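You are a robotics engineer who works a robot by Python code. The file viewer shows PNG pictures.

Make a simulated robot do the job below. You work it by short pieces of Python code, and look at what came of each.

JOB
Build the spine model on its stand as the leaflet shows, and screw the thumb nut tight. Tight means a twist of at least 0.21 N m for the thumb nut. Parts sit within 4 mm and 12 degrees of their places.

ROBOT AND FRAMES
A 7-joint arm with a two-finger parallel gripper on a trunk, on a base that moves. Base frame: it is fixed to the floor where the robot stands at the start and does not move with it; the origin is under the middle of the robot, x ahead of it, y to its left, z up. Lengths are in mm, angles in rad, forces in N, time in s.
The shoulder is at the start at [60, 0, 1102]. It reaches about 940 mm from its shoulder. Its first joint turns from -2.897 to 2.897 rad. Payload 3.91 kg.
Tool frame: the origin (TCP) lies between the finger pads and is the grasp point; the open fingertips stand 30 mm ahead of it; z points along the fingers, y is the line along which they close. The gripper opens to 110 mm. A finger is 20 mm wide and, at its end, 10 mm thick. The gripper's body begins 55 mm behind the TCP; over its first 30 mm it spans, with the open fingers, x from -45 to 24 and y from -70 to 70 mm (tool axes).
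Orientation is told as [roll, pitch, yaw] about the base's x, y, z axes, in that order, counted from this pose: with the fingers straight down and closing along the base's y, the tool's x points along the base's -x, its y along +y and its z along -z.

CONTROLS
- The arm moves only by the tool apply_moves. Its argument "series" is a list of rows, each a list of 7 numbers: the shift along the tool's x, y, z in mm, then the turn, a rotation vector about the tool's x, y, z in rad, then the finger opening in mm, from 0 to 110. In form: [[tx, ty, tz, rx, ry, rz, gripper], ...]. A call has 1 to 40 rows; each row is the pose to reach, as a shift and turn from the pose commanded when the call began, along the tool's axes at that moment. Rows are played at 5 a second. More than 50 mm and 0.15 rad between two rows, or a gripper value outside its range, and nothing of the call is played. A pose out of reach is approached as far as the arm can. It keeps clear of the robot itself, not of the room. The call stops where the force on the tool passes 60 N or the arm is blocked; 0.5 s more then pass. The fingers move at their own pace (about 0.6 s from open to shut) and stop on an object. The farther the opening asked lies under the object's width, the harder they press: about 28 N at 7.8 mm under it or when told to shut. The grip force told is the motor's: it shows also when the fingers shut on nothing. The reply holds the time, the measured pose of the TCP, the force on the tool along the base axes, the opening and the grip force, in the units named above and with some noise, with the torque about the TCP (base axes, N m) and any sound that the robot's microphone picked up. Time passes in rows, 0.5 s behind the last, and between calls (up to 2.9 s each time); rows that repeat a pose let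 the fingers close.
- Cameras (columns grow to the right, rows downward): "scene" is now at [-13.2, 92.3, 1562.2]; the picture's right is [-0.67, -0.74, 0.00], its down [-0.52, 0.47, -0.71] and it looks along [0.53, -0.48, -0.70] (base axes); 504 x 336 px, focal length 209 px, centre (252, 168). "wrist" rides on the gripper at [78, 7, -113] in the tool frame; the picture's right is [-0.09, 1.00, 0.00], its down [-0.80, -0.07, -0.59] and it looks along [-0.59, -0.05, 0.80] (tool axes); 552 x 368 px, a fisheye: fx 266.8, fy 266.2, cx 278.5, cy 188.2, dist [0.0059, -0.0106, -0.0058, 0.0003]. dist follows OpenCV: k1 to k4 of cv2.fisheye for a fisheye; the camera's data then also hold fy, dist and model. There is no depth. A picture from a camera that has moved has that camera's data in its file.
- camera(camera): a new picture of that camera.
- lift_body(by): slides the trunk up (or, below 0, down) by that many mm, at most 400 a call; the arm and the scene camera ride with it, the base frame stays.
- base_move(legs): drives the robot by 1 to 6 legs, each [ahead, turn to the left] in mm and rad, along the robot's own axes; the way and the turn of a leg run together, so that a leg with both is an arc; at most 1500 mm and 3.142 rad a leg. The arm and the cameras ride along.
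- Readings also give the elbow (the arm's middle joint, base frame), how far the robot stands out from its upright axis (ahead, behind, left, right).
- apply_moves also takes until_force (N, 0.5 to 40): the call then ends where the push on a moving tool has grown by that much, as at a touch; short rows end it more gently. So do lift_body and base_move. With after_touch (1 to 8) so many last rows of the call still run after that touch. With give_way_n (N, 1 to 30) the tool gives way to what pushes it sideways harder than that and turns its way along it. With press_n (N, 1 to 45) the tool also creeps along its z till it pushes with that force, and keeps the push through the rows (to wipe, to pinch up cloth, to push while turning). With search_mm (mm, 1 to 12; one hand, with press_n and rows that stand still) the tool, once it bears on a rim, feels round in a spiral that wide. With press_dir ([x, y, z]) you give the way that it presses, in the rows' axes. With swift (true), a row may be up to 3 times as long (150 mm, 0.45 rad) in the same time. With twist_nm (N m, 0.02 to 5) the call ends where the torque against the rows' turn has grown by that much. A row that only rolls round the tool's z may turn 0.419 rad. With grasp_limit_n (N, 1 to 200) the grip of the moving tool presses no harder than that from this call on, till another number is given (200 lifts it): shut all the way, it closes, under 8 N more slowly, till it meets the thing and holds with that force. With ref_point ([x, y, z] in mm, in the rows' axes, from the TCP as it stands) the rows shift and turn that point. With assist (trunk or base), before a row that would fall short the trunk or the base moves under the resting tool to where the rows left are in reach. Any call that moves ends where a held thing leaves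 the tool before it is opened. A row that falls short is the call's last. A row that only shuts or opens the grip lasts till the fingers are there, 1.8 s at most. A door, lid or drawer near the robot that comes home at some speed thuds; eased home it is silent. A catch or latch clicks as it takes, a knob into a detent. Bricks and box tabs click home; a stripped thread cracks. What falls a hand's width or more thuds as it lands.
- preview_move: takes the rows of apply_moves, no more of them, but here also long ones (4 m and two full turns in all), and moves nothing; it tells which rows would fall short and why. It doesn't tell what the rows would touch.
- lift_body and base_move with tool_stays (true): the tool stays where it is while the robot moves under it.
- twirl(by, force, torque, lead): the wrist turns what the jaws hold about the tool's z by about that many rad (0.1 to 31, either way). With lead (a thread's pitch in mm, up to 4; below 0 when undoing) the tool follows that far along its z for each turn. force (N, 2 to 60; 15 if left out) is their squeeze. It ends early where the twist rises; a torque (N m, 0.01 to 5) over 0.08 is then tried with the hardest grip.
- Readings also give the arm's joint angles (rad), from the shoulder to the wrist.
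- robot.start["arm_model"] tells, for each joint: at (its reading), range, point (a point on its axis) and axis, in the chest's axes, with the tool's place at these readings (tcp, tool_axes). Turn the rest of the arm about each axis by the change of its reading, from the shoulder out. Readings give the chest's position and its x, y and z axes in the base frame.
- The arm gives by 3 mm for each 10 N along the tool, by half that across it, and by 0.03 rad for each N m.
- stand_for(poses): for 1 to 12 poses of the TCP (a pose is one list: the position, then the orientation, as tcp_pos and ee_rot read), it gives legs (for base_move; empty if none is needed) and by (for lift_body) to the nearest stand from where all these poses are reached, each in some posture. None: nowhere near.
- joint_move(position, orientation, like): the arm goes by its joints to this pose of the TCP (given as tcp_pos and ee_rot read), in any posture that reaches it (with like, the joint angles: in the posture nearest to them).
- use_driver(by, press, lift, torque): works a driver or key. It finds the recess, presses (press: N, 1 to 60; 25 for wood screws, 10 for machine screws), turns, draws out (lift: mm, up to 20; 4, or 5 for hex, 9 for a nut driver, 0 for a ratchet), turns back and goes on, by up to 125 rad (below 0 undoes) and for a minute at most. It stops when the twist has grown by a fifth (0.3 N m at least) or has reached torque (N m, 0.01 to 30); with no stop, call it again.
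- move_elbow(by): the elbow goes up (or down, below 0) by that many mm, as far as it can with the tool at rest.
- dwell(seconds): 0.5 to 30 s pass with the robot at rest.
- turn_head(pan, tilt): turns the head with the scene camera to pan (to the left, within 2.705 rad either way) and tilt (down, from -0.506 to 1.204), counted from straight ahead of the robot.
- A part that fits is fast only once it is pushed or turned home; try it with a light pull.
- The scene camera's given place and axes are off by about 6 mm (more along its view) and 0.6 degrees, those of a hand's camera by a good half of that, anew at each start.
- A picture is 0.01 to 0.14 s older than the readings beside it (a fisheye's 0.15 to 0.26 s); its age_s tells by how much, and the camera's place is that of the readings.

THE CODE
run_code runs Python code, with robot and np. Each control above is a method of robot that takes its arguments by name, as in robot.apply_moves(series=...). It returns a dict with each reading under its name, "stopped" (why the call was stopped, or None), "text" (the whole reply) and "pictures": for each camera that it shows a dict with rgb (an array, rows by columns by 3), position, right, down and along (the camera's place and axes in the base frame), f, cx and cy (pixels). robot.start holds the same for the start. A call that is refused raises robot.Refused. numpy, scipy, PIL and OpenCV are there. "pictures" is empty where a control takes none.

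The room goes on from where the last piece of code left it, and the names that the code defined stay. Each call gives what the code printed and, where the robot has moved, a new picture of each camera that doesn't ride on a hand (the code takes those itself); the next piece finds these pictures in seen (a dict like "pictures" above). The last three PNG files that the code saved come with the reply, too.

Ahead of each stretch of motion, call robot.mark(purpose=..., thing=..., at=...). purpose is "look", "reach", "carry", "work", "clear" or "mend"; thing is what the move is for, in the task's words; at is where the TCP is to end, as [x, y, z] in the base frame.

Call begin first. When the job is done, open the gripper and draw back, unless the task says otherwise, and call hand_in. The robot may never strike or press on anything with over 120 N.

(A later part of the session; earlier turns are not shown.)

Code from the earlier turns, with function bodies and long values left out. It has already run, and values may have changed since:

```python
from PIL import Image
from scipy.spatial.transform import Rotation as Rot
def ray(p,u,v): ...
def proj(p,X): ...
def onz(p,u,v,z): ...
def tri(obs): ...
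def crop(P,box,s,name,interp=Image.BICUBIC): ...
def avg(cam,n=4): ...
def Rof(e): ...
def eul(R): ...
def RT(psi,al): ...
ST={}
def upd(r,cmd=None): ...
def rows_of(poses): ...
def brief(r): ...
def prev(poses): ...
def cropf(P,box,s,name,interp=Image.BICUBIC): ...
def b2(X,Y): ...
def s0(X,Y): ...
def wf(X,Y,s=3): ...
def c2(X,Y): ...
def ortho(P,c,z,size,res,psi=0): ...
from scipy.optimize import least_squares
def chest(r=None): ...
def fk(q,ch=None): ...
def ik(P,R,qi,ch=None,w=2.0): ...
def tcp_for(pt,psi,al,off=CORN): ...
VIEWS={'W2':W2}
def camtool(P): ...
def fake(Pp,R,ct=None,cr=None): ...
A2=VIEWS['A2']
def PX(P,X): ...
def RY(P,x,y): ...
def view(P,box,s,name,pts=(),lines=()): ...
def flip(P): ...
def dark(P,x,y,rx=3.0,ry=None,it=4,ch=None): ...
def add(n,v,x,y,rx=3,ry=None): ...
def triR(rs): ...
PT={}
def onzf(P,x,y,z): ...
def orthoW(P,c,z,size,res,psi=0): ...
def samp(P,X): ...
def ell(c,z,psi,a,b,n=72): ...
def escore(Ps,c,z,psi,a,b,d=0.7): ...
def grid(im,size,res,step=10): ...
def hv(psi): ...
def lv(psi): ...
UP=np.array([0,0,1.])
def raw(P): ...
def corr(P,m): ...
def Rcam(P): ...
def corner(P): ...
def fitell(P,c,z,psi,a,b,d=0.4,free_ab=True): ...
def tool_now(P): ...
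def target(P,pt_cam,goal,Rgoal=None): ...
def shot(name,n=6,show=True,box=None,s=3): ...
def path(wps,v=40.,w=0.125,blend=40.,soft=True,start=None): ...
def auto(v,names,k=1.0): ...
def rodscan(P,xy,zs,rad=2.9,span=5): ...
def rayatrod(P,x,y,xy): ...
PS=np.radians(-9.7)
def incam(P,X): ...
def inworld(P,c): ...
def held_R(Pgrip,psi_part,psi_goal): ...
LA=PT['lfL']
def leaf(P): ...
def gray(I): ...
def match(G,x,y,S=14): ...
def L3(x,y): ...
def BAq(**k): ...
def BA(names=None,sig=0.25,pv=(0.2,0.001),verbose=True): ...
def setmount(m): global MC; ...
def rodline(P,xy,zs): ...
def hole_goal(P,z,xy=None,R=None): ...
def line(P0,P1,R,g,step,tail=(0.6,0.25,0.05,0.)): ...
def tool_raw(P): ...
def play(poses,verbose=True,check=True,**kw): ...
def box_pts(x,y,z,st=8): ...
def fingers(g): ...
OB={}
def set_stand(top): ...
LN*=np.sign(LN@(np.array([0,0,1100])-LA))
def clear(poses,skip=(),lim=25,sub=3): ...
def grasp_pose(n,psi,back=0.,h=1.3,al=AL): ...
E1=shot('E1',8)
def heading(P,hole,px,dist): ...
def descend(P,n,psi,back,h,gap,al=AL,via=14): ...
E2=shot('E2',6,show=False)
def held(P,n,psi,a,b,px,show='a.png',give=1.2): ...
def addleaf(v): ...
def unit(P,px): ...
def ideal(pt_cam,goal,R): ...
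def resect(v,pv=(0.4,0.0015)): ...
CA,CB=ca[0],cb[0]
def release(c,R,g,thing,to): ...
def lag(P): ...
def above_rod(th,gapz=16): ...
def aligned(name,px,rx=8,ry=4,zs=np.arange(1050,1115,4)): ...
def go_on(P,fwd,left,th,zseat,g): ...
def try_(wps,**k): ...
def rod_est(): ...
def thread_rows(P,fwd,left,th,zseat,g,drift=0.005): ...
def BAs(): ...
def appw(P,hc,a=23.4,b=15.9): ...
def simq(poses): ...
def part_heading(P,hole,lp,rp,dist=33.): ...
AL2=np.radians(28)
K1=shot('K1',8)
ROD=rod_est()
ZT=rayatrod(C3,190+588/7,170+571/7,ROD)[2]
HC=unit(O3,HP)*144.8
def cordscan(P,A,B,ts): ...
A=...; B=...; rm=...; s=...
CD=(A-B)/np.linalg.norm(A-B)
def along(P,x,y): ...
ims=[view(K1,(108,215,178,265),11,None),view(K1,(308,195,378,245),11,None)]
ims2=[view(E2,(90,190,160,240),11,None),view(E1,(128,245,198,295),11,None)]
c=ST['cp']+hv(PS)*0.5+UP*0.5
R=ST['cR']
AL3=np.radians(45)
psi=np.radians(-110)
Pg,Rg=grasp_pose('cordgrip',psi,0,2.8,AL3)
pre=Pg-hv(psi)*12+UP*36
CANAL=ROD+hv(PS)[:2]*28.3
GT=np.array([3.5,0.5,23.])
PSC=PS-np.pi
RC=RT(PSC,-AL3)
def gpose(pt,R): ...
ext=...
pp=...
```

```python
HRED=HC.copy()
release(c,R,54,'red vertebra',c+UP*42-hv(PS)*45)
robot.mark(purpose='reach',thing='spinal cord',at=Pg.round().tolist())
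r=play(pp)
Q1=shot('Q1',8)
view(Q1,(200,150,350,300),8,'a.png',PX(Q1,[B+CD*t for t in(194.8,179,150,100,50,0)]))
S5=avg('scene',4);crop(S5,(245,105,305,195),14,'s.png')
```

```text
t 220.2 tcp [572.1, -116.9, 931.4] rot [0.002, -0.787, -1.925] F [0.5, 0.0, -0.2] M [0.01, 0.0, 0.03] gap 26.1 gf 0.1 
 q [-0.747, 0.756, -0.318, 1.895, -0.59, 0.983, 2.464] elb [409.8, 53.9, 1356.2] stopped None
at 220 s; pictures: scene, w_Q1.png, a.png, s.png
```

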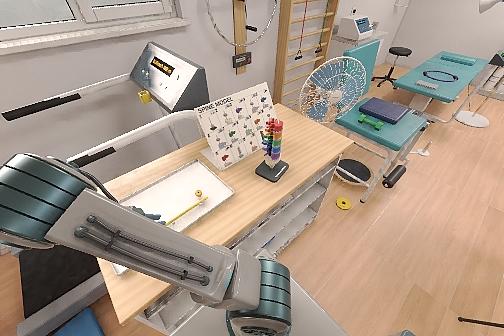

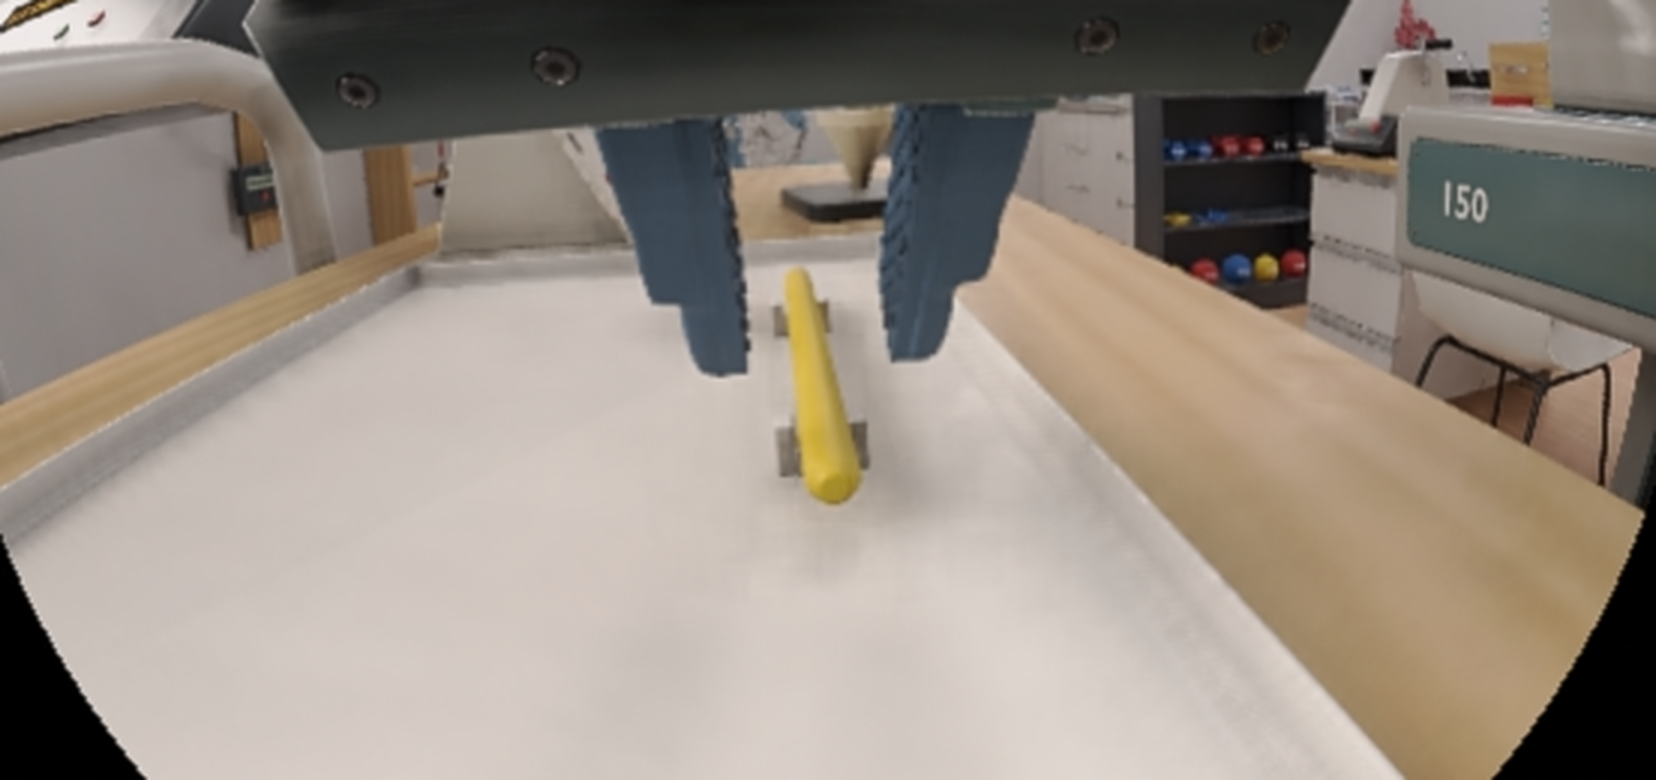

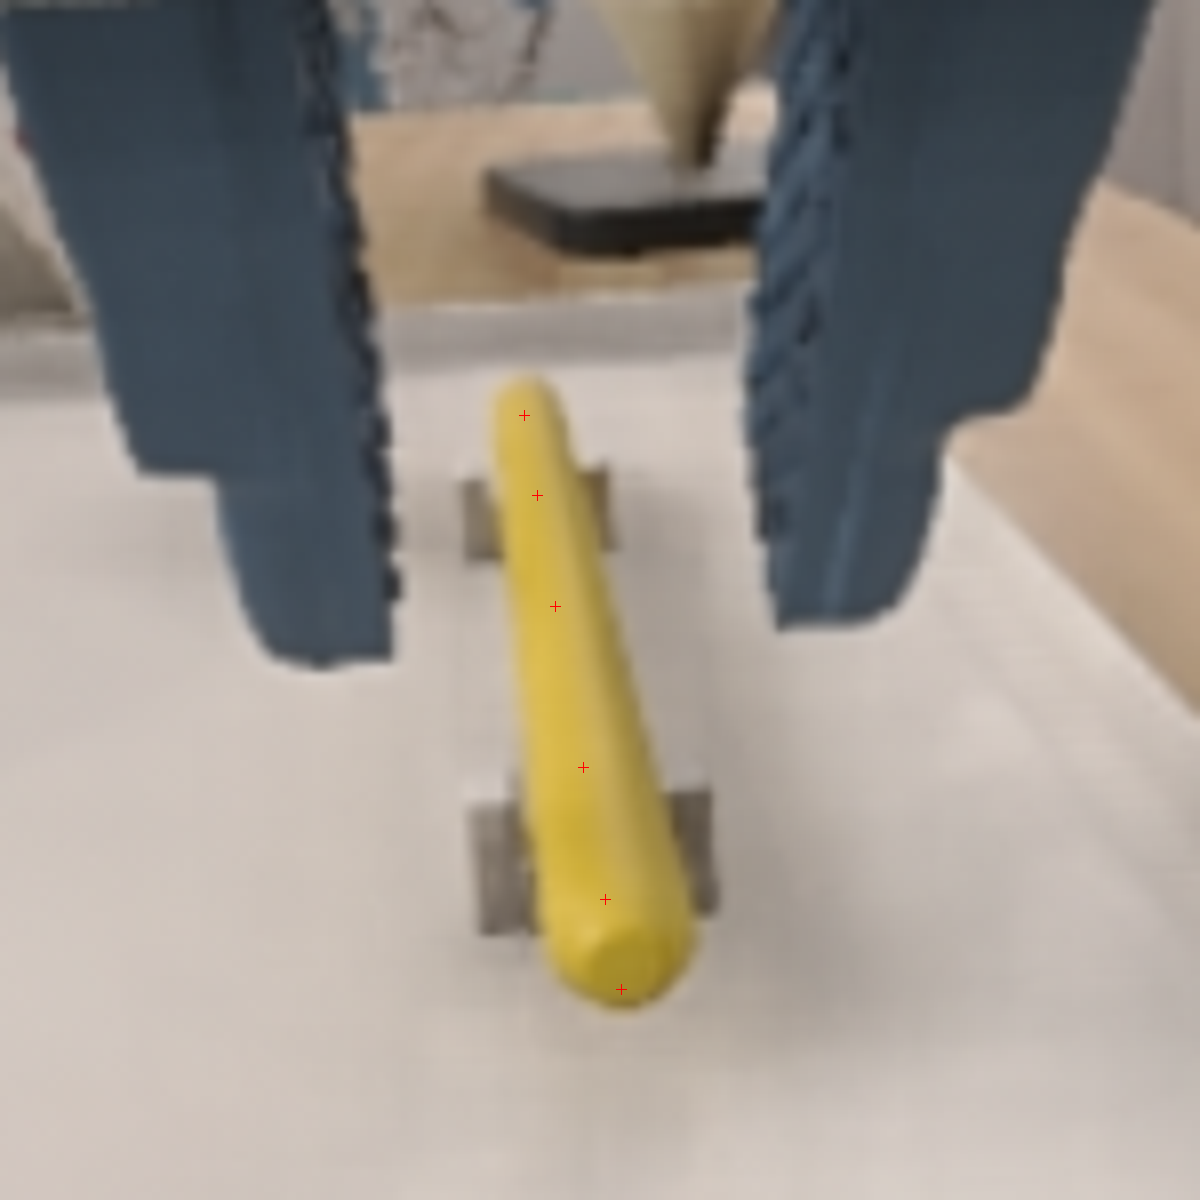

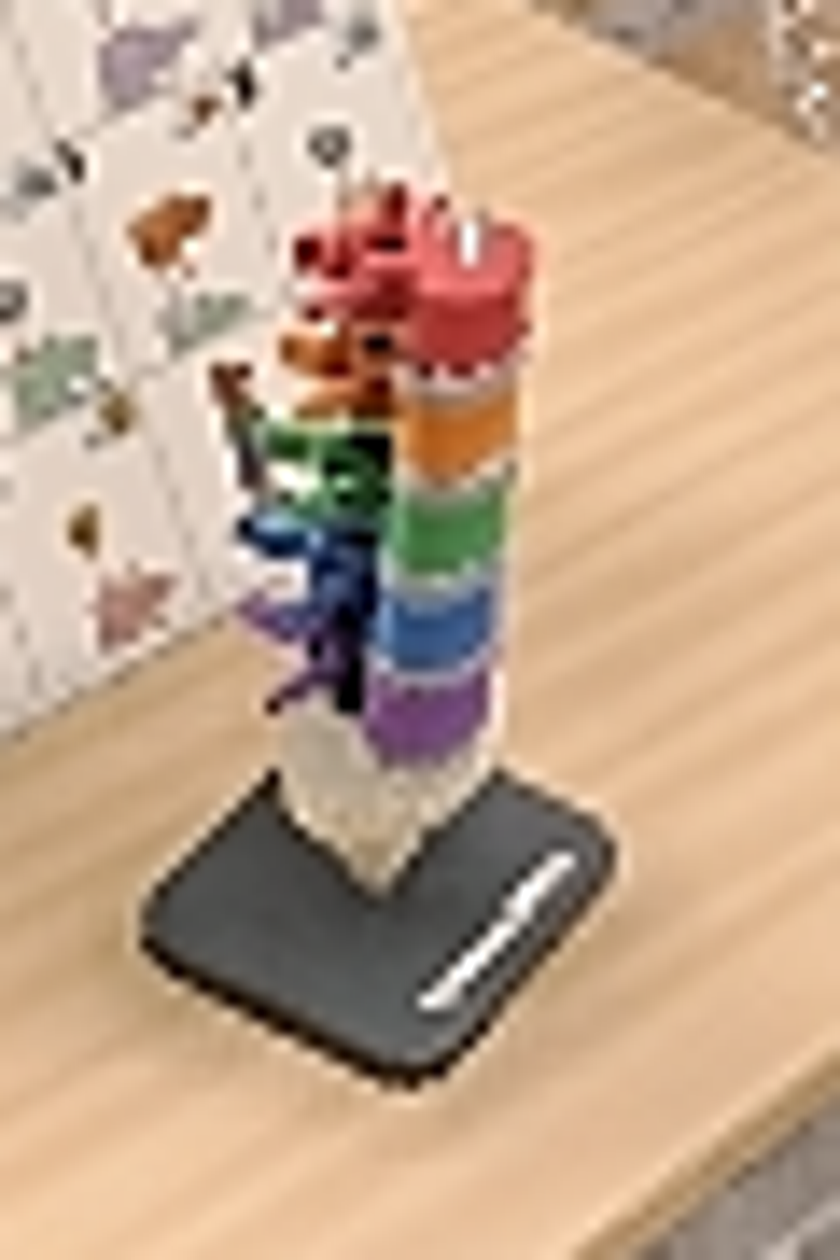

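```python
PT['cordgrip']=B+CD*177
pp,Pg,Rg=descend(Q1,'cordgrip',psi,0,3.6,24,al=AL3)
r=play(pp,until_force=4)
Q2=shot('Q2',6,show=False);print(corner(Q2),lag(Q2))
view(Q2,(215,150,335,260),9,'a.png',PX(Q2,[B+CD*t for t in(192.5,176,150,100,50,0)]))
```

```text
t 222.6 tcp [565.1, -130.2, 894.6] rot [0.002, -0.787, -1.923] F [0.4, -0.5, 0.6] M [0.0, 0.01, 0.02] gap 24.5 gf 0.2 
 q [-0.733, 0.833, -0.33, 1.909, -0.604, 0.894, 2.499] elb [427.5, 57.8, 1329.5] stopped None
[ 560.678 -143.091  865.466] (array([ 1.46, -0.2 , -0.88]), array([-4.4,  0.3, -2.9]))
at 223 s; pictures: scene, a.png
```

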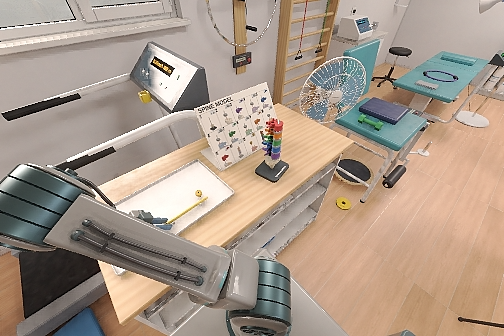

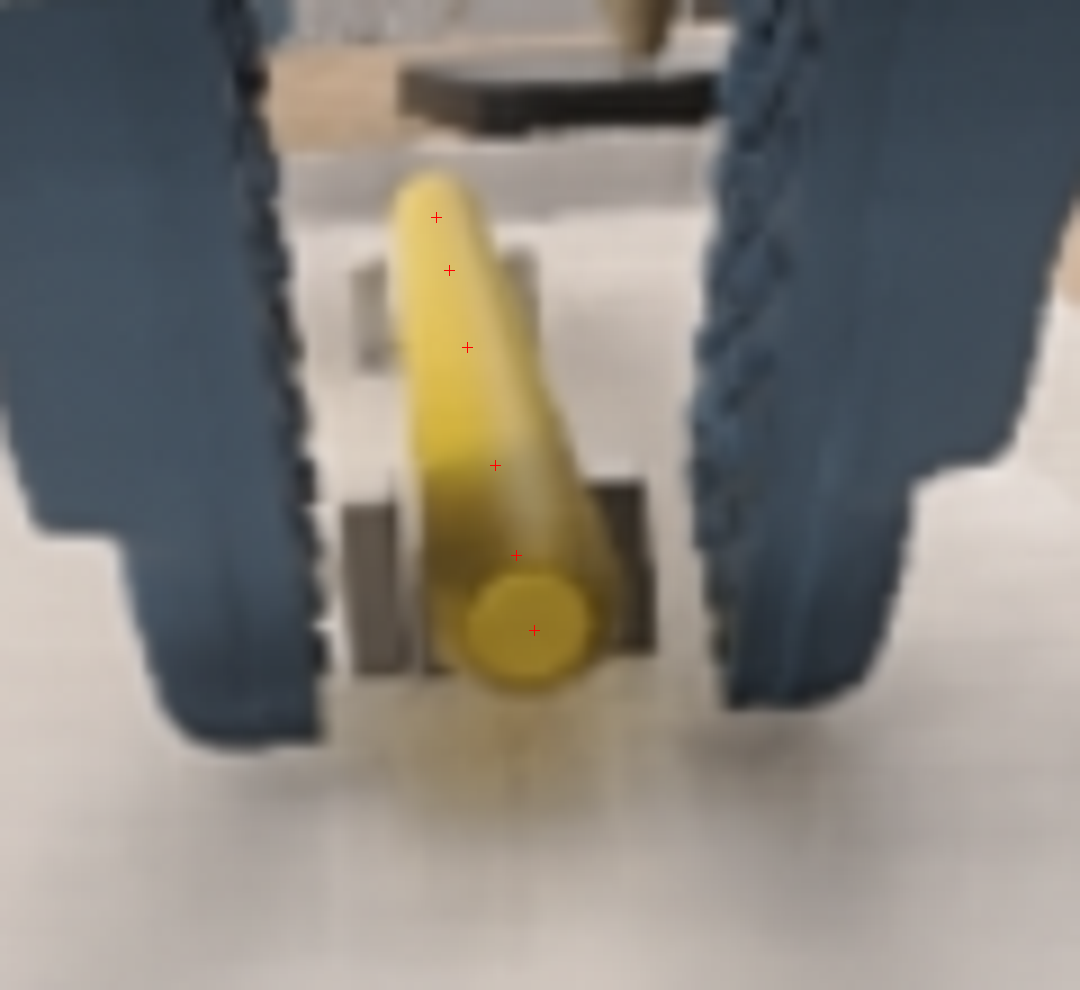

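```python
import inspect
print(ST['cp'],ST['g'],Pg,GT,CANAL,ROD,ZT,PS,PSC,AL3)
Q3=shot('Q3',3)
```

```text
[ 564.064 -129.634  894.819] 24.0 [ 564.064 -129.634  894.819] [ 3.5  0.5 23. ] [ 344.898 -595.414] [ 317.002 -590.646] 1136.454094922827 -0.16929693744344995 -3.310889591033243 0.7853981633974483
at 223 s; pictures: w_Q3.png
```

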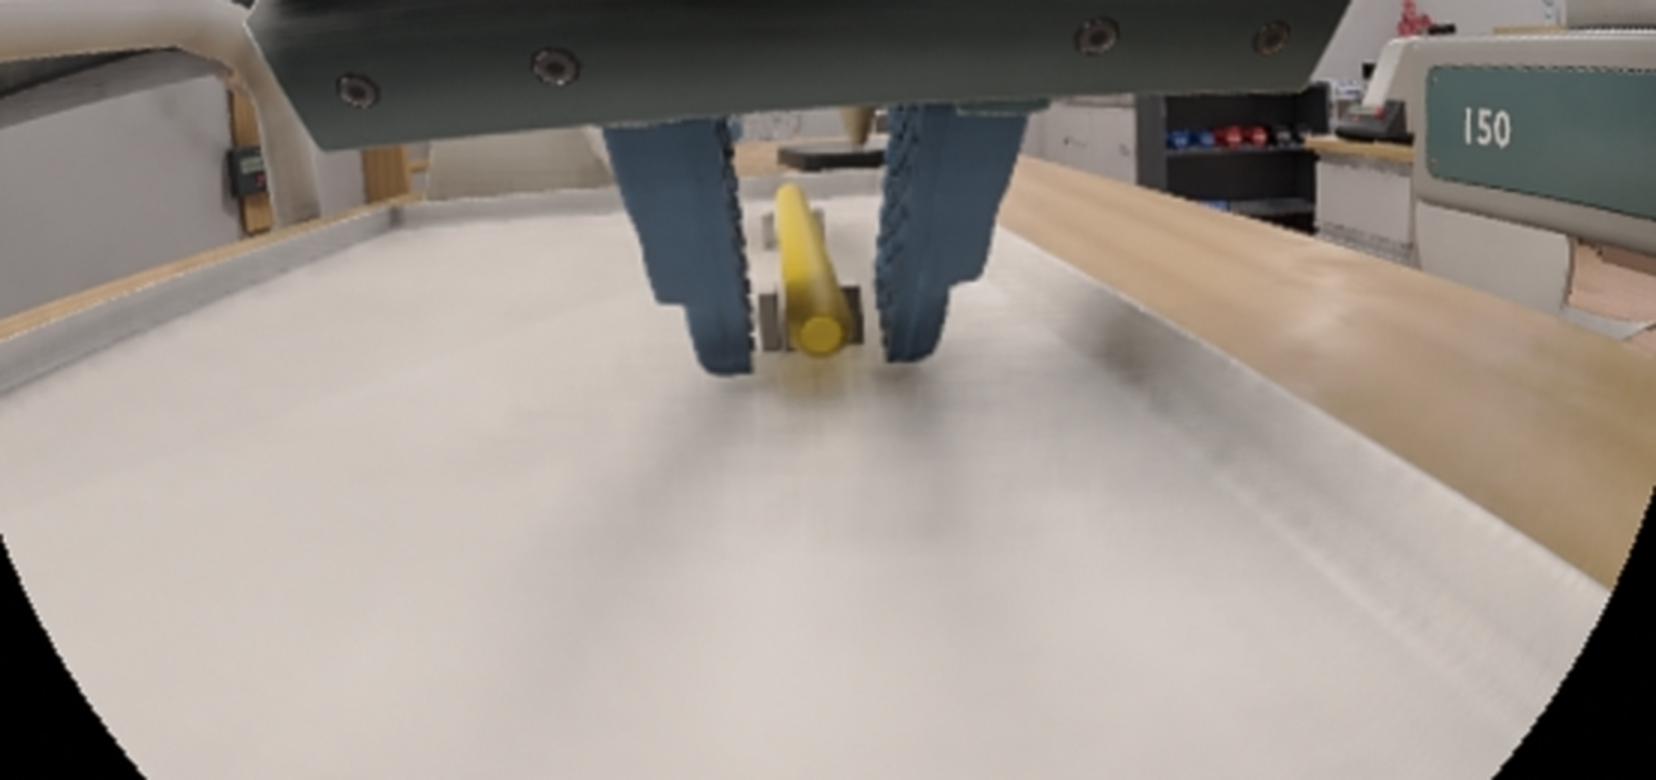

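```python
r=play([(Pg,Rg,0)]*1)
print(r['text'])
Q4=shot('Q4',4,box=(200,130,350,260),s=7)
```

```text
t 223.2 tcp [565.3, -130.2, 894.7] rot [-0.007, -0.781, -1.916] F [-0.4, 0.1, -1.5] M [-0.05, -0.01, -0.02] gap 11.1 gf 28.0 
 q [-0.728, 0.831, -0.326, 1.908, -0.6, 0.894, 2.489] elb [429.5, 54.3, 1334.5] stopped None
clock: 223.2
tcp_pos: [565.3, -130.2, 894.7]
ee_rot: [-0.007, -0.781, -1.916]
contact_force: [-0.4, 0.1, -1.5]
mean force: [0.1, -0.24, -0.1]
moment: [-0.05, -0.01, -0.02]
finger_gap: 11.1
grasp_force: 28.0
joint angles: [-0.728, 0.831, -0.326, 1.908, -0.6, 0.894, 2.489]
elbow: [429.5, 54.3, 1334.5]
joints allow a turn about the tool's z of: [1.92, -5.934]
trunk travel left (down, up): [-548.0, 62.0]
robot x, y, heading: [82.5, -13.7, -0.379]
stands out: [547.0, 257.0, 284.0, 258.0]
chest position: [82.5, -15.4, 1103.7]
chest axes: [[0.928, -0.3726, 0.0], [0.3726, 0.928, -0.0003], [0.0001, 0.0002, 1.0]]
head pan, tilt: [-0.738, 0.782]
at 223 s; pictures: scene, w_Q4.png
```

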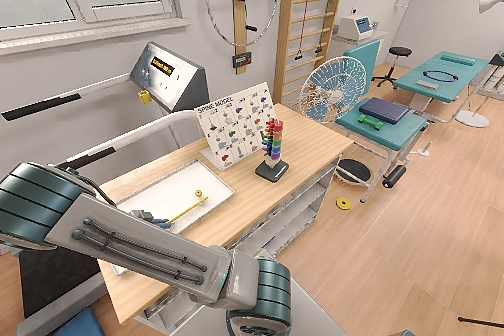

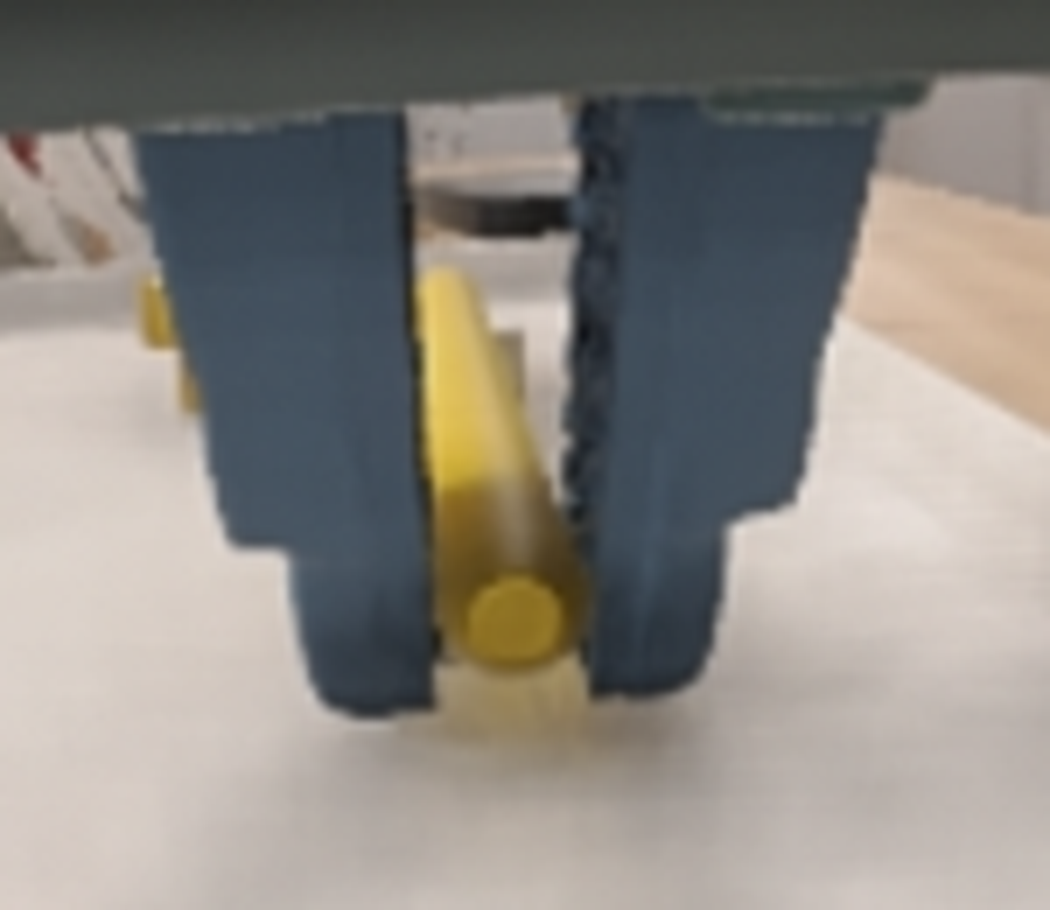

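```python
RC=RT(PSC,-AL3)
DT=np.array([-np.sqrt(.5),0,np.sqrt(.5)]); TIPT=GT+180*DT
print(RC@DT, Rg@DT)
print({k:np.round(v,0).tolist() for k,v in OB.items() if not k.startswith('cord')})
wps=[(Pg+[0,0,70],Rg,0),(gpose([545,-200,1100],RT(-2.3,0.15)),RT(-2.3,0.15),0),(gpose([470,-370,1280],RT(-2.9,-0.6)),RT(-2.9,-0.6),0),(gpose([*(CANAL+[12,50]),1345],RC),RC,0),(gpose([*CANAL,1335],RC),RC,0)]
pp=path(wps,v=40,w=0.11)
print(len(pp))
for P,R,g in pp:
    t=P+R@TIPT; c=(t-LA)@LN
    print(np.round(P),np.round(t),'leaf',round(float(c)),'rod',round(float(np.linalg.norm(t[:2]-ROD))))
clear(pp,skip=[k for k in OB if k.startswith('cord')]);prev(pp)
```

```text
[ 0. -0. -1.] [-0.341 -0.94  -0.004]
{'nut': [541.0, -310.0, 15.0, 886.0], 'rod': [317.0, -591.0, 3.0, 1136.0], 'sacrum': [329.0, -593.0, 47.0, 942.0], 'stack': [317.0, -591.0, 26.0, 1122.0], 'arches': [361.0, -598.0, 27.0, 1129.0]}
29
[ 564. -130.  914.] [ 499. -312.  894.] leaf 102 rod 333
[ 564. -131.  951.] [ 497. -313.  929.] leaf 119 rod 331
[ 562. -137.  980.] [ 491. -315.  948.] leaf 132 rod 326
[ 559. -147. 1003.] [ 481. -318.  955.] leaf 143 rod 318
[ 557. -157. 1026.] [ 472. -319.  960.] leaf 152 rod 312
[ 554. -167. 1049.] [ 464. -319.  967.] leaf 162 rod 309
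[ 551. -177. 1072.] [ 458. -317.  974.] leaf 171 rod 308
[ 548. -187. 1095.] [ 453. -314.  982.] leaf 180 rod 308
[ 544. -198. 1117.] [ 448. -311.  990.] leaf 188 rod 309
[ 537. -214. 1138.] [ 443. -314.  999.] leaf 195 rod 304
[ 527. -233. 1157.] [ 438. -321. 1008.] leaf 202 rod 296
[ 517. -253. 1176.] [ 434. -328. 1017.] leaf 207 rod 288
[ 507. -272. 1196.] [ 431. -335. 1028.] leaf 212 rod 280
[ 497. -291. 1215.] [ 430. -342. 1039.] leaf 216 rod 273
[ 487. -311. 1234.] [ 430. -350. 1052.] leaf 219 rod 266
[ 477. -330. 1254.] [ 431. -358. 1066.] leaf 222 rod 259
[ 467. -349. 1273.] [ 434. -366. 1082.] leaf 225 rod 253
[ 455. -370. 1291.] [ 434. -378. 1098.] leaf 228 rod 242
[ 439. -396. 1305.] [ 426. -400. 1111.] leaf 233 rod 220
[ 418. -427. 1317.] [ 412. -429. 1122.] leaf 240 rod 187
[ 397. -457. 1328.] [ 398. -459. 1133.] leaf 246 rod 154
[ 376. -487. 1339.] [ 383. -490. 1144.] leaf 253 rod 121
[ 355. -518. 1350.] [ 369. -520. 1155.] leaf 259 rod 87
[ 339. -550. 1354.] [ 356. -554. 1160.] leaf 261 rod 54
[ 331. -575. 1352.] [ 349. -578. 1158.] leaf 257 rod 34
[ 327. -588. 1350.] [ 346. -591. 1156.] leaf 254 rod 29
[ 327. -591. 1349.] [ 345. -595. 1155.] leaf 253 rod 28
[ 327. -592. 1349.] [ 345. -595. 1155.] leaf 253 rod 28
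[ 327. -592. 1349.] [ 345. -595. 1155.] leaf 253 rod 28
close: {('fing', 'floor'): (8.9, 0)}
every row is in reach
at 223 s; pictures: scene
```

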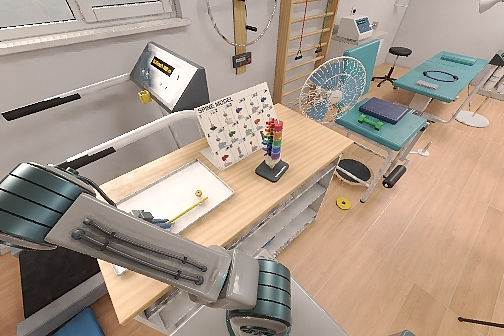

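```python
for k in [k for k in OB if k.startswith('cord')]: OB.pop(k)
robot.mark(purpose='carry',thing='spinal cord',at=np.round(gpose([*CANAL,1147],RC)).tolist())
r=play(pp)
K1=shot('K1',6)
view(K1,(230,140,320,240),10,'K1z')
S=avg('scene',4); crop(S,(225,20,345,200),5,'sK1')
```

```text
t 229.1 tcp [325.8, -590.4, 1347.1] rot [0.001, 0.783, 2.97] F [0.3, 0.6, -0.5] M [0.0, 0.02, 0.0] gap 10.8 gf 28.0 
 q [0.668, 0.468, -0.721, 1.124, 1.087, 1.588, 1.665] elb [212.4, -219.3, 1429.0] stopped None
Traceback (most recent call last):
  File "code103", line 5, in <module>
    view(K1,(230,140,320,240),10,'K1z')
    ~~~~^^^^^^^^^^^^^^^^^^^^^^^^^^^^^^^
  File "code14", line 33, in view
    if name: im.save(name)
             ~~~~~~~^^^^^^
ValueError: unknown file extension:
at 229 s; pictures: scene, w_K1.png
```

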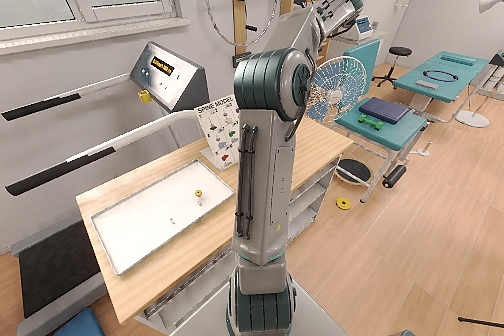

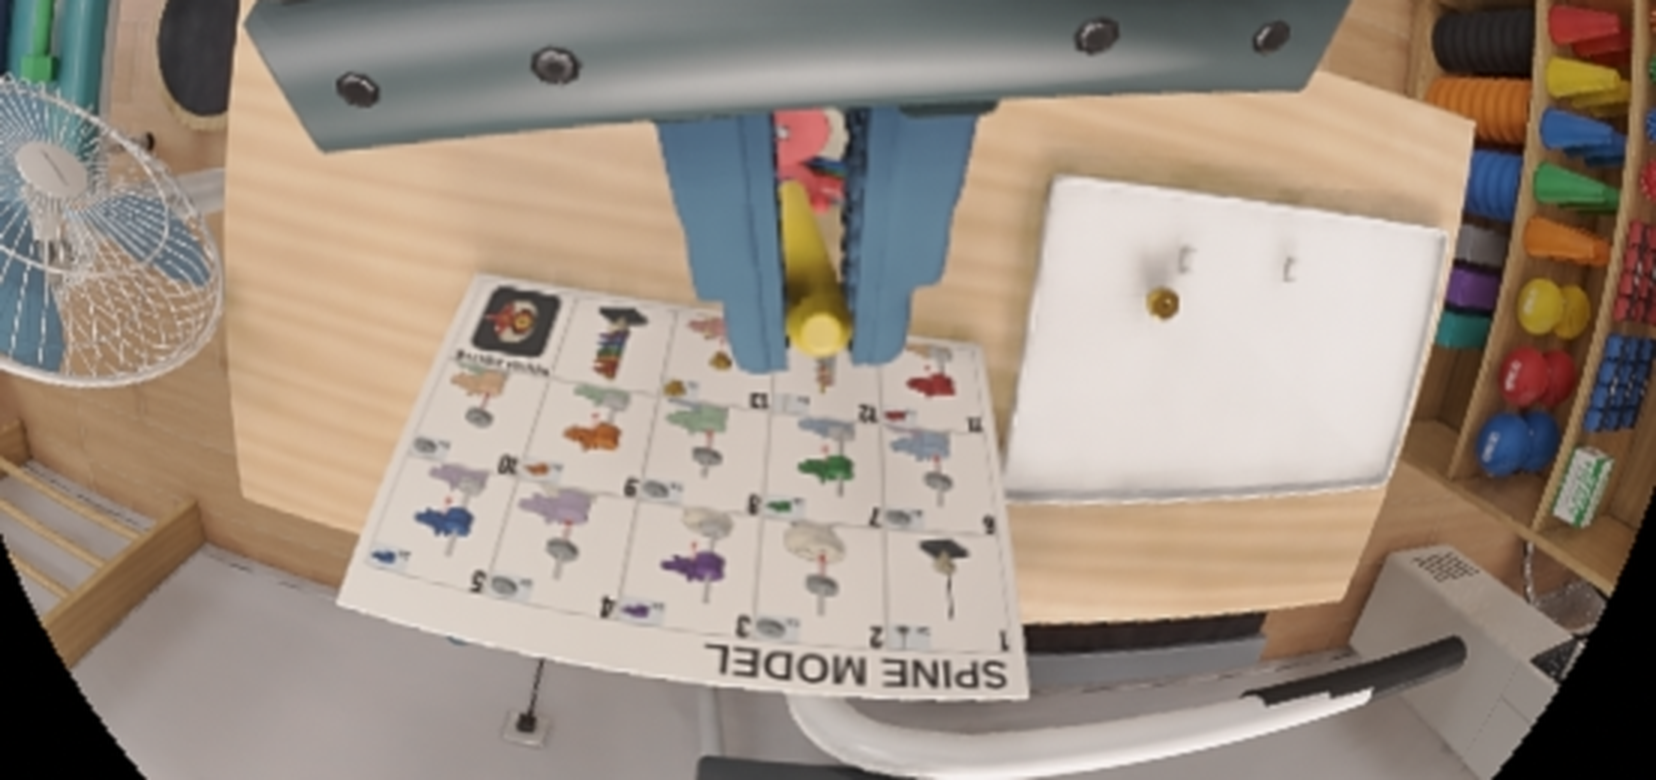

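```python
K1=shot('K1',16,show=False)
def ring(c,z,r,n=24): return np.array([[c[0]+r*np.cos(a),c[1]+r*np.sin(a),z] for a in np.linspace(0,2*np.pi,n)])
pm,Rm=tool_now(K1); print(pm,ST['p'],ST['cp'],K1['position'])
tip=pm+Rm@TIPT; print('tip',tip, Rm@DT)
for n,X in dict(rodtip=[*ROD,ZT],rodbase=[*ROD,1121],canal=[*CANAL,1117.4],tip=tip).items(): print(n,PX(K1,np.array(X)))
view(K1,(250,140,295,200),20,'K1z.png')
```

```text
[ 323.475 -590.889 1345.043] [ 325.8 -590.4 1347.1] [ 326.512 -591.764 1348.789] [ 300.329 -593.42  1480.414]
tip [ 341.067 -594.888 1151.188] [-0.004 -0.001 -1.   ]
rodtip [261.9   153.391]
rodbase [261.678 152.875]
canal [263.099 173.313]
tip [263.425 173.494]
at 229 s; pictures: K1z.png
```

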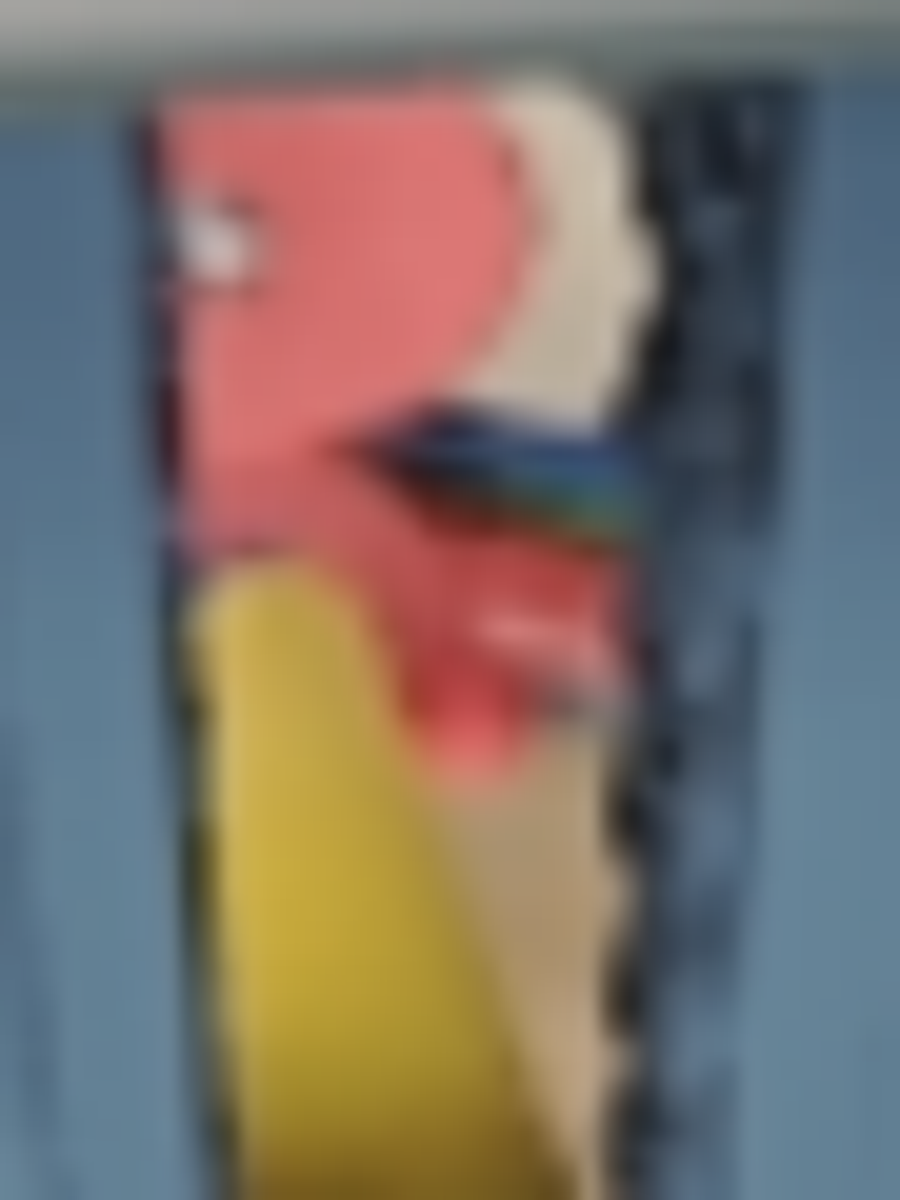

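```python
addleaf('K1'); resect('K1',pv=(1.2,0.004)); K1=VIEWS['K1']
pm,Rm=tool_now(K1); tip=pm+Rm@TIPT; print('tcp',pm,'tip',tip, Rm@DT)
for n,X in dict(rodtip=[*ROD,ZT],rodbase=[*ROD,1121],canal=[*CANAL,1117.4],tip=tip).items(): print(n,PX(K1,np.array(X)))
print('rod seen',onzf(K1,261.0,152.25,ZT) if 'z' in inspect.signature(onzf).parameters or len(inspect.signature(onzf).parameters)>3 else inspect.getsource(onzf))
# cord outline from the model
def cordring(s,r):
    c=pm+Rm@(GT+s*DT); u=Rm[:,1]; w=np.cross(Rm@DT,u)
    return np.array([c+r*(np.cos(a)*u+np.sin(a)*w) for a in np.linspace(0,2*np.pi,24)])
L=[PX(K1,cordring(s,r)) for s,r in [(180,3.5),(172,5.75),(100,5.75),(40,5.75),(-9,5.75),(-16.5,3.5)]]+[PX(K1,ring(CANAL,1117.4,6.75)),PX(K1,ring(ROD,ZT,3))]
view(K1,(250,140,295,235),12,'K1z.png',lines=L)
```

```text
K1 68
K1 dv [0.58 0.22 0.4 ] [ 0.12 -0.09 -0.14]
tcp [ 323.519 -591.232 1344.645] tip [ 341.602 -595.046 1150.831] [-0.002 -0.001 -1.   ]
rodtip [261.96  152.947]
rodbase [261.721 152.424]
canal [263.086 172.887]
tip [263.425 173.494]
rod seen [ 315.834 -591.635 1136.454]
at 229 s; pictures: K1z.png
```

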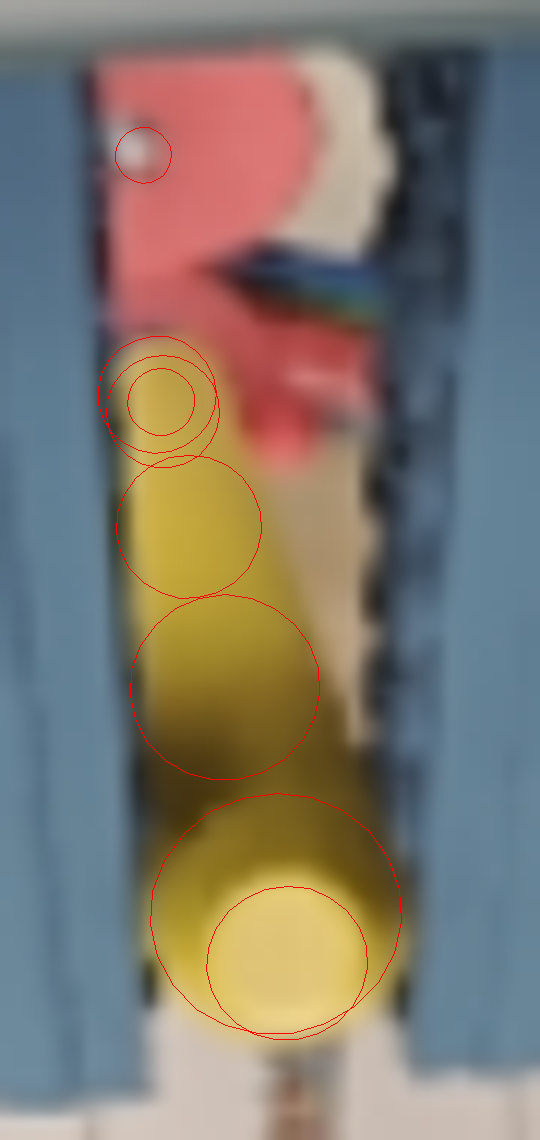

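```python
from scipy.ndimage import map_coordinates
def yel(P):
    I=P['rgb'][::-1,::-1].astype(float); return (I[...,1]-I[...,2])
Y=yel(K1)
np.set_printoptions(linewidth=220)
print('cols',np.arange(257,274))
for y in range(164,184): print(y,np.round(Y[y,257:274]).astype(int))
Y4=yel(Q4)
print()
for y in range(164,184): print(y,np.round(Y4[y,257:274]).astype(int))
view(K1,(258,205,290,232),30,'K1z.png',lines=L)
```

```text
cols [257 258 259 260 261 262 263 264 265 266 267 268 269 270 271 272 273]
164 [-19 -14  -8  -3  -1   0  -1   1   1   1   2   2   2   2   2   1   1]
165 [-20 -16 -10  -5  -3  -2  -3  -1   0   1   2   3   3   4   5   6   7]
166 [-21 -17 -13  -8  -6  -5  -2   1   4   3   2   2   3   3   4   5   6]
167 [-20 -18 -13  -6   0   6   9  14  15  12   7   3   2   2   2   3   3]
168 [-20 -16  -9   4  20  31  38  41  38  28  17   9   4   2   1   2   2]
169 [-19 -12   2  23  45  60  66  67  61  49  34  18   7   3   2   2   1]
170 [-17  -7  15  43  66  79  82  81  76  66  50  30  13   4   2   1   2]
171 [-15  -1  24  54  78  87  89  86  83  75  62  41  21   6   1   1   2]
172 [-16  -1  27  58  80  89  89  88  85  81  70  52  28  11   2   0   1]
173 [-16  -2  24  56  79  88  90  88  87  82  75  59  37  15   4   0   0]
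174 [-17  -5  20  51  76  89  91  89  87  84  78  65  44  20   6   0   0]
175 [-18  -8  14  46  74  89  92  91  90  86  82  71  51  28  10   2   0]
176 [-18 -11   9  41  73  89  94  93  92  89  85  76  61  39  18   6   2]
177 [-19 -13   7  40  73  91  96  95  94  92  88  82  70  50  27  13   7]
178 [-20 -14   6  40  74  92  97  98  97  94  92  87  78  60  40  24  17]
179 [-20 -15   5  41  75  94  99  99  98  97  94  90  83  69  52  36  27]
180 [-20 -14   6  43  77  96 101 101 100  99  97  93  87  76  60  45  34]
181 [-20 -13   9  46  79  98 103 103 103 101  99  96  91  82  68  52  39]
182 [-20 -12  11  48  82 100 105 105 104 104 102  98  94  86  74  57  43]
183 [-20 -11  11  48  82 101 107 107 106 105 103 101  96  90  79  63  48]

164 [-6  2 10 16 18 18 17 16 14 12  9  7  6  5  6  5  5]
165 [-7 -1  6 11 13 13 13 12 11 10  8  8  8  6  6  7  6]
166 [-7 -2  4  9 12 13 13 12 10  9  9  8  8  7  7  8  7]
167 [-9 -4  5 12 18 22 23 20 16 12  9  8  8  7  8  7  7]
168 [-8  0 12 24 36 43 44 38 29 21 14 10  8  7  8  7  7]
169 [-7  5 23 42 58 65 65 57 45 35 23 16 10  8  6  6  6]
170 [-6 11 36 59 75 80 77 69 59 47 35 22 12  8  7  7  7]
171 [-5 16 46 73 86 88 83 75 66 56 44 28 16 10  7  7  7]
172 [-4 18 49 76 89 90 86 79 70 62 49 34 19 11  8  8  8]
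173 [-6 16 48 75 88 91 87 80 72 64 52 38 23 13  9  7  8]
174 [-6 15 45 72 87 90 88 83 76 66 56 43 27 16  9  8  8]
175 [-7 13 43 71 86 91 90 85 77 69 59 49 34 20 11  8  8]
176 [-7 12 41 70 86 92 92 88 79 72 63 54 40 26 16 11 10]
177 [-7  8 37 65 85 93 93 89 82 73 66 59 49 36 24 18 14]
178 [-9  4 28 59 81 93 95 92 84 76 69 62 55 44 32 25 20]
179 [-11  -1  21  52  79  94  96  94  87  79  71  66  59  50  40  29  24]
180 [-12  -4  17  48  78  94  98  95  89  82  74  67  62  55  46  35  26]
181 [-11  -5  16  49  78  95  99  98  91  85  75  69  64  59  50  40  29]
182 [-12  -4  17  49  79  95 100  98  94  86  77  69  65  61  54  44  33]
183 [-12  -5  15  48  80  97 101 100  95  87  79  71  66  62  57  47  36]
at 229 s; pictures: K1z.png
```

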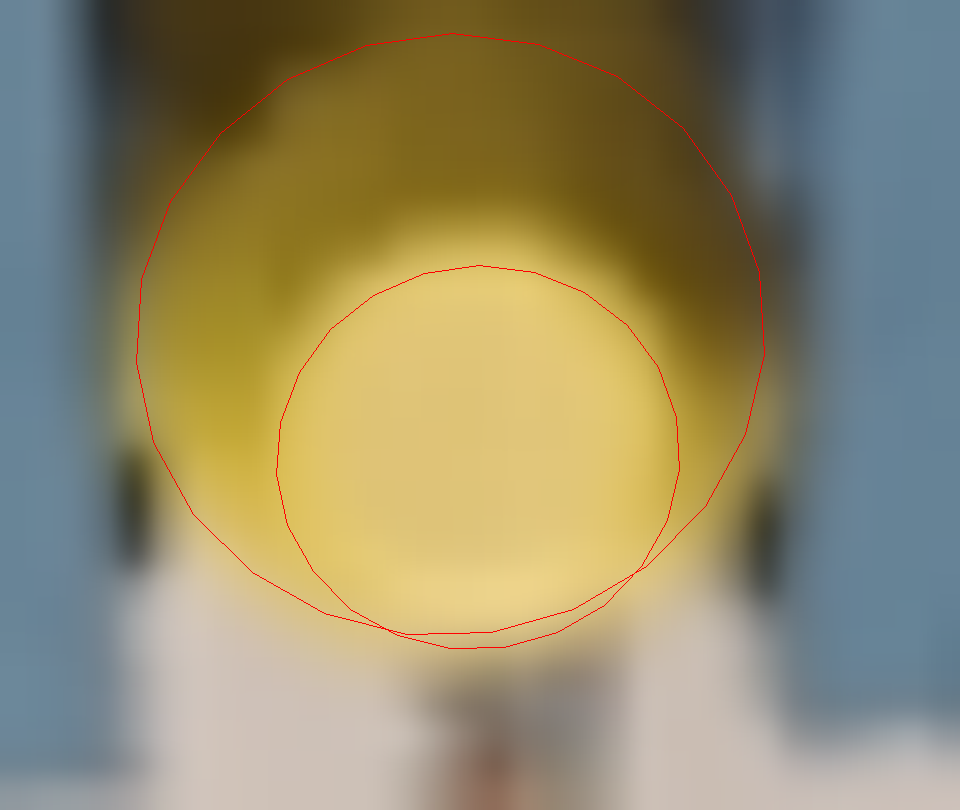

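```python
gp=pm+Rm@GT
lo=onzf(K1,264.5,173.3,gp[2]-172); hi=onzf(K1,273.2,216.3,gp[2]+9)
d=(lo-hi)/np.linalg.norm(lo-hi); print(gp,lo,hi,d,np.degrees(np.arccos(-d[2])))
rod=onzf(K1,260.9,152.25,ZT); can=rod[:2]+(CANAL-ROD); print('rod',rod,'canal',can)
tipw=hi+d*189
TIPC=incam(K1,tipw); TOPC=incam(K1,hi); print(TIPC,TOPC)
rv=np.cross(d,-UP); Rn=Rot.from_rotvec(rv).as_matrix()@Rm
print('tilt fix deg',np.degrees(rv))
P1,R1=target(K1,TIPC,[*can,1126],Rn); print(P1,P1-ST['cp'],np.degrees(Rot.from_matrix(R1@ST['cR'].T).as_rotvec()))
print(ST['p']-ST['cp'], np.degrees(Rot.from_matrix(ST['R']@ST['cR'].T).as_rotvec()))
```

```text
[ 341.879 -594.916 1330.831] [ 340.674 -593.696 1158.831] [ 341.93  -594.824 1339.831] [-0.007  0.006 -1.   ] 0.534476103035676
rod [ 315.804 -591.76  1136.454] canal [ 343.699 -596.528]
[ 10.77    8.51  331.324] [ -0.109 -20.261 144.844]
tilt fix deg [-0.357 -0.398  0.   ]
[ 328.248 -593.438 1323.807] [  1.736  -1.674 -24.981] [-0.357 -0.398  0.   ]
[-0.712  1.364 -1.689] [-0.017  0.142 -0.172]
at 229 s; pictures: none, as the robot has not moved
```

```python
r=play(path([(P1,R1,0)],v=15))
K2=shot('K2',16,show=False); addleaf('K2'); resect('K2',pv=(1.2,0.004)); K2=VIEWS['K2']
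tw=inworld(K2,TIPC); hw=inworld(K2,TOPC); print('tip',tw,'top',hw)
print('rod px',PX(K2,np.array([*rod[:2],ZT])),'canal px',PX(K2,np.array([*can,1117.4])))
view(K2,(250,140,295,200),20,'K2z.png',lines=[PX(K2,ring(can,1117.4,6.75)),PX(K2,ring(rod,ZT,3)),PX(K2,ring(tw,tw[2]+8,5.75))])
Y=yel(K2)
for y in range(165,177): print(y,np.round(Y[y,257:274]).astype(int))
```

```text
t 230.6 tcp [329.7, -593.4, 1323.0] rot [0.011, 0.792, 2.975] F [-0.8, 0.0, -0.3] M [0.0, 0.0, 0.03] gap 10.8 gf 28.2 
 q [0.651, 0.463, -0.714, 1.206, 1.086, 1.529, 1.606] elb [217.2, -218.8, 1428.9] stopped None
K2 68
K2 dv [ 0.59  0.14 -0.94] [ 0.09  0.1  -0.04]
tip [ 344.066 -597.451 1127.531] top [ 344.641 -596.916 1316.53 ]
rod px [263.552 149.605] canal px [264.792 171.036]
165 [-19 -14  -9  -6  -5  -7  -9 -11  -7  -3   1   3   2   2   2   2   3]
166 [-20 -15  -9  -7  -9 -13 -17 -15 -10  -1   6   8   6   3   2   2   2]
167 [-19 -14  -6  -2  -2  -6  -7  -4   4  13  18  16  11   6   2   1   2]
168 [-18 -10   2  15  22  23  24  28  31  35  34  27  18   9   3   2   1]
169 [-17  -6  14  36  50  56  58  59  59  57  50  38  24  12   5   2   2]
170 [-16  -1  24  51  70  77  78  77  75  70  61  47  30  14   4   2   2]
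171 [-15   0  27  57  76  84  85  83  80  77  69  55  35  16   5   1   1]
172 [-16   0  26  57  77  86  87  84  82  79  73  60  39  17   5   1   1]
173 [-16  -2  24  54  77  86  88  86  83  82  75  63  41  18   6   1   1]
174 [-17  -5  20  50  74  87  89  88  85  83  78  65  44  22   7   3   2]
175 [-17  -8  14  45  73  87  90  89  87  85  80  70  51  28  11   4   2]
176 [-19 -10   8  40  71  87  91  92  90  87  84  75  59  38  18   9   7]
at 231 s; pictures: scene, K2z.png
```

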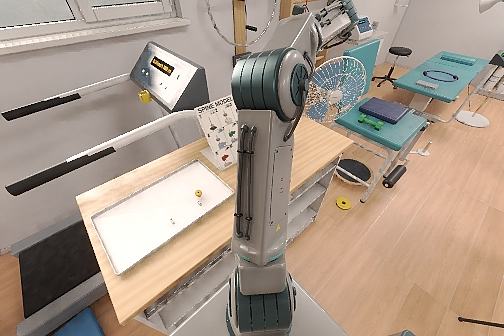

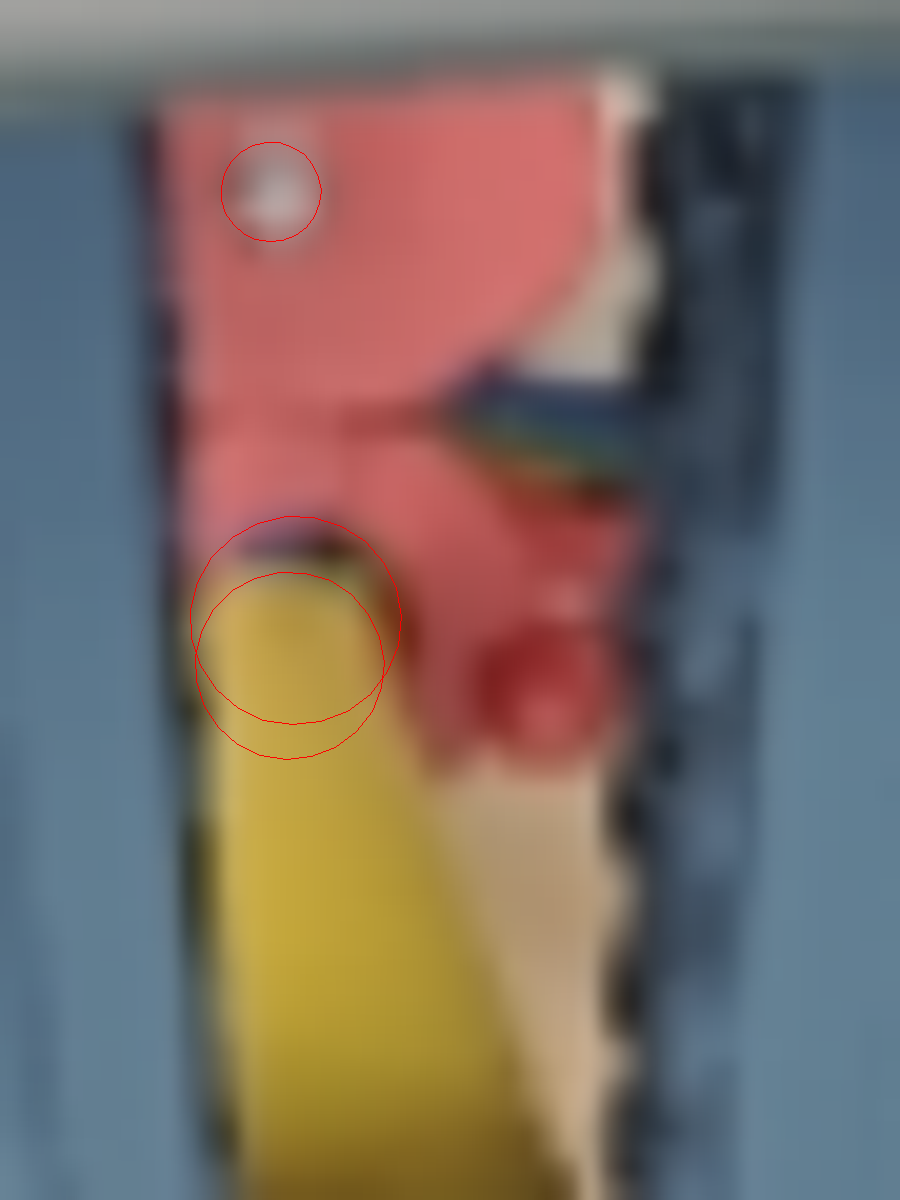

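```python
can2=can+np.array([0.1,0.3])
dd=np.r_[can2-tw[:2],0]; print(dd)
gz=hw[2]-9
P0=ST['cp'].copy(); Rr=ST['cR']
Pa=P0+dd+[0,0,-5]; Pb=P0+dd+[-0.2,-0.2,1143-gz]
rows=[(Pa,Rr,0)]+line(Pa,Pb,Rr,0,5.,tail=(0.6,0.25,0.05))
print(len(rows),Pb)
r=play(rows,until_force=5)
K3=shot('K3',8,box=(215,130,335,260),s=8)
```

```text
[-0.267  1.224  0.   ]
36 [ 327.78  -592.414 1159.278]
t 238.3 tcp [329.0, -592.7, 1157.6] rot [0.012, 0.792, 2.977] F [-0.6, -0.6, 0.6] M [-0.02, 0.01, 0.01] gap 10.8 gf 27.8 
 q [0.623, 0.536, -0.674, 1.585, 1.194, 1.281, 1.244] elb [236.9, -237.4, 1414.2] stopped None
at 238 s; pictures: scene, w_K3.png
```

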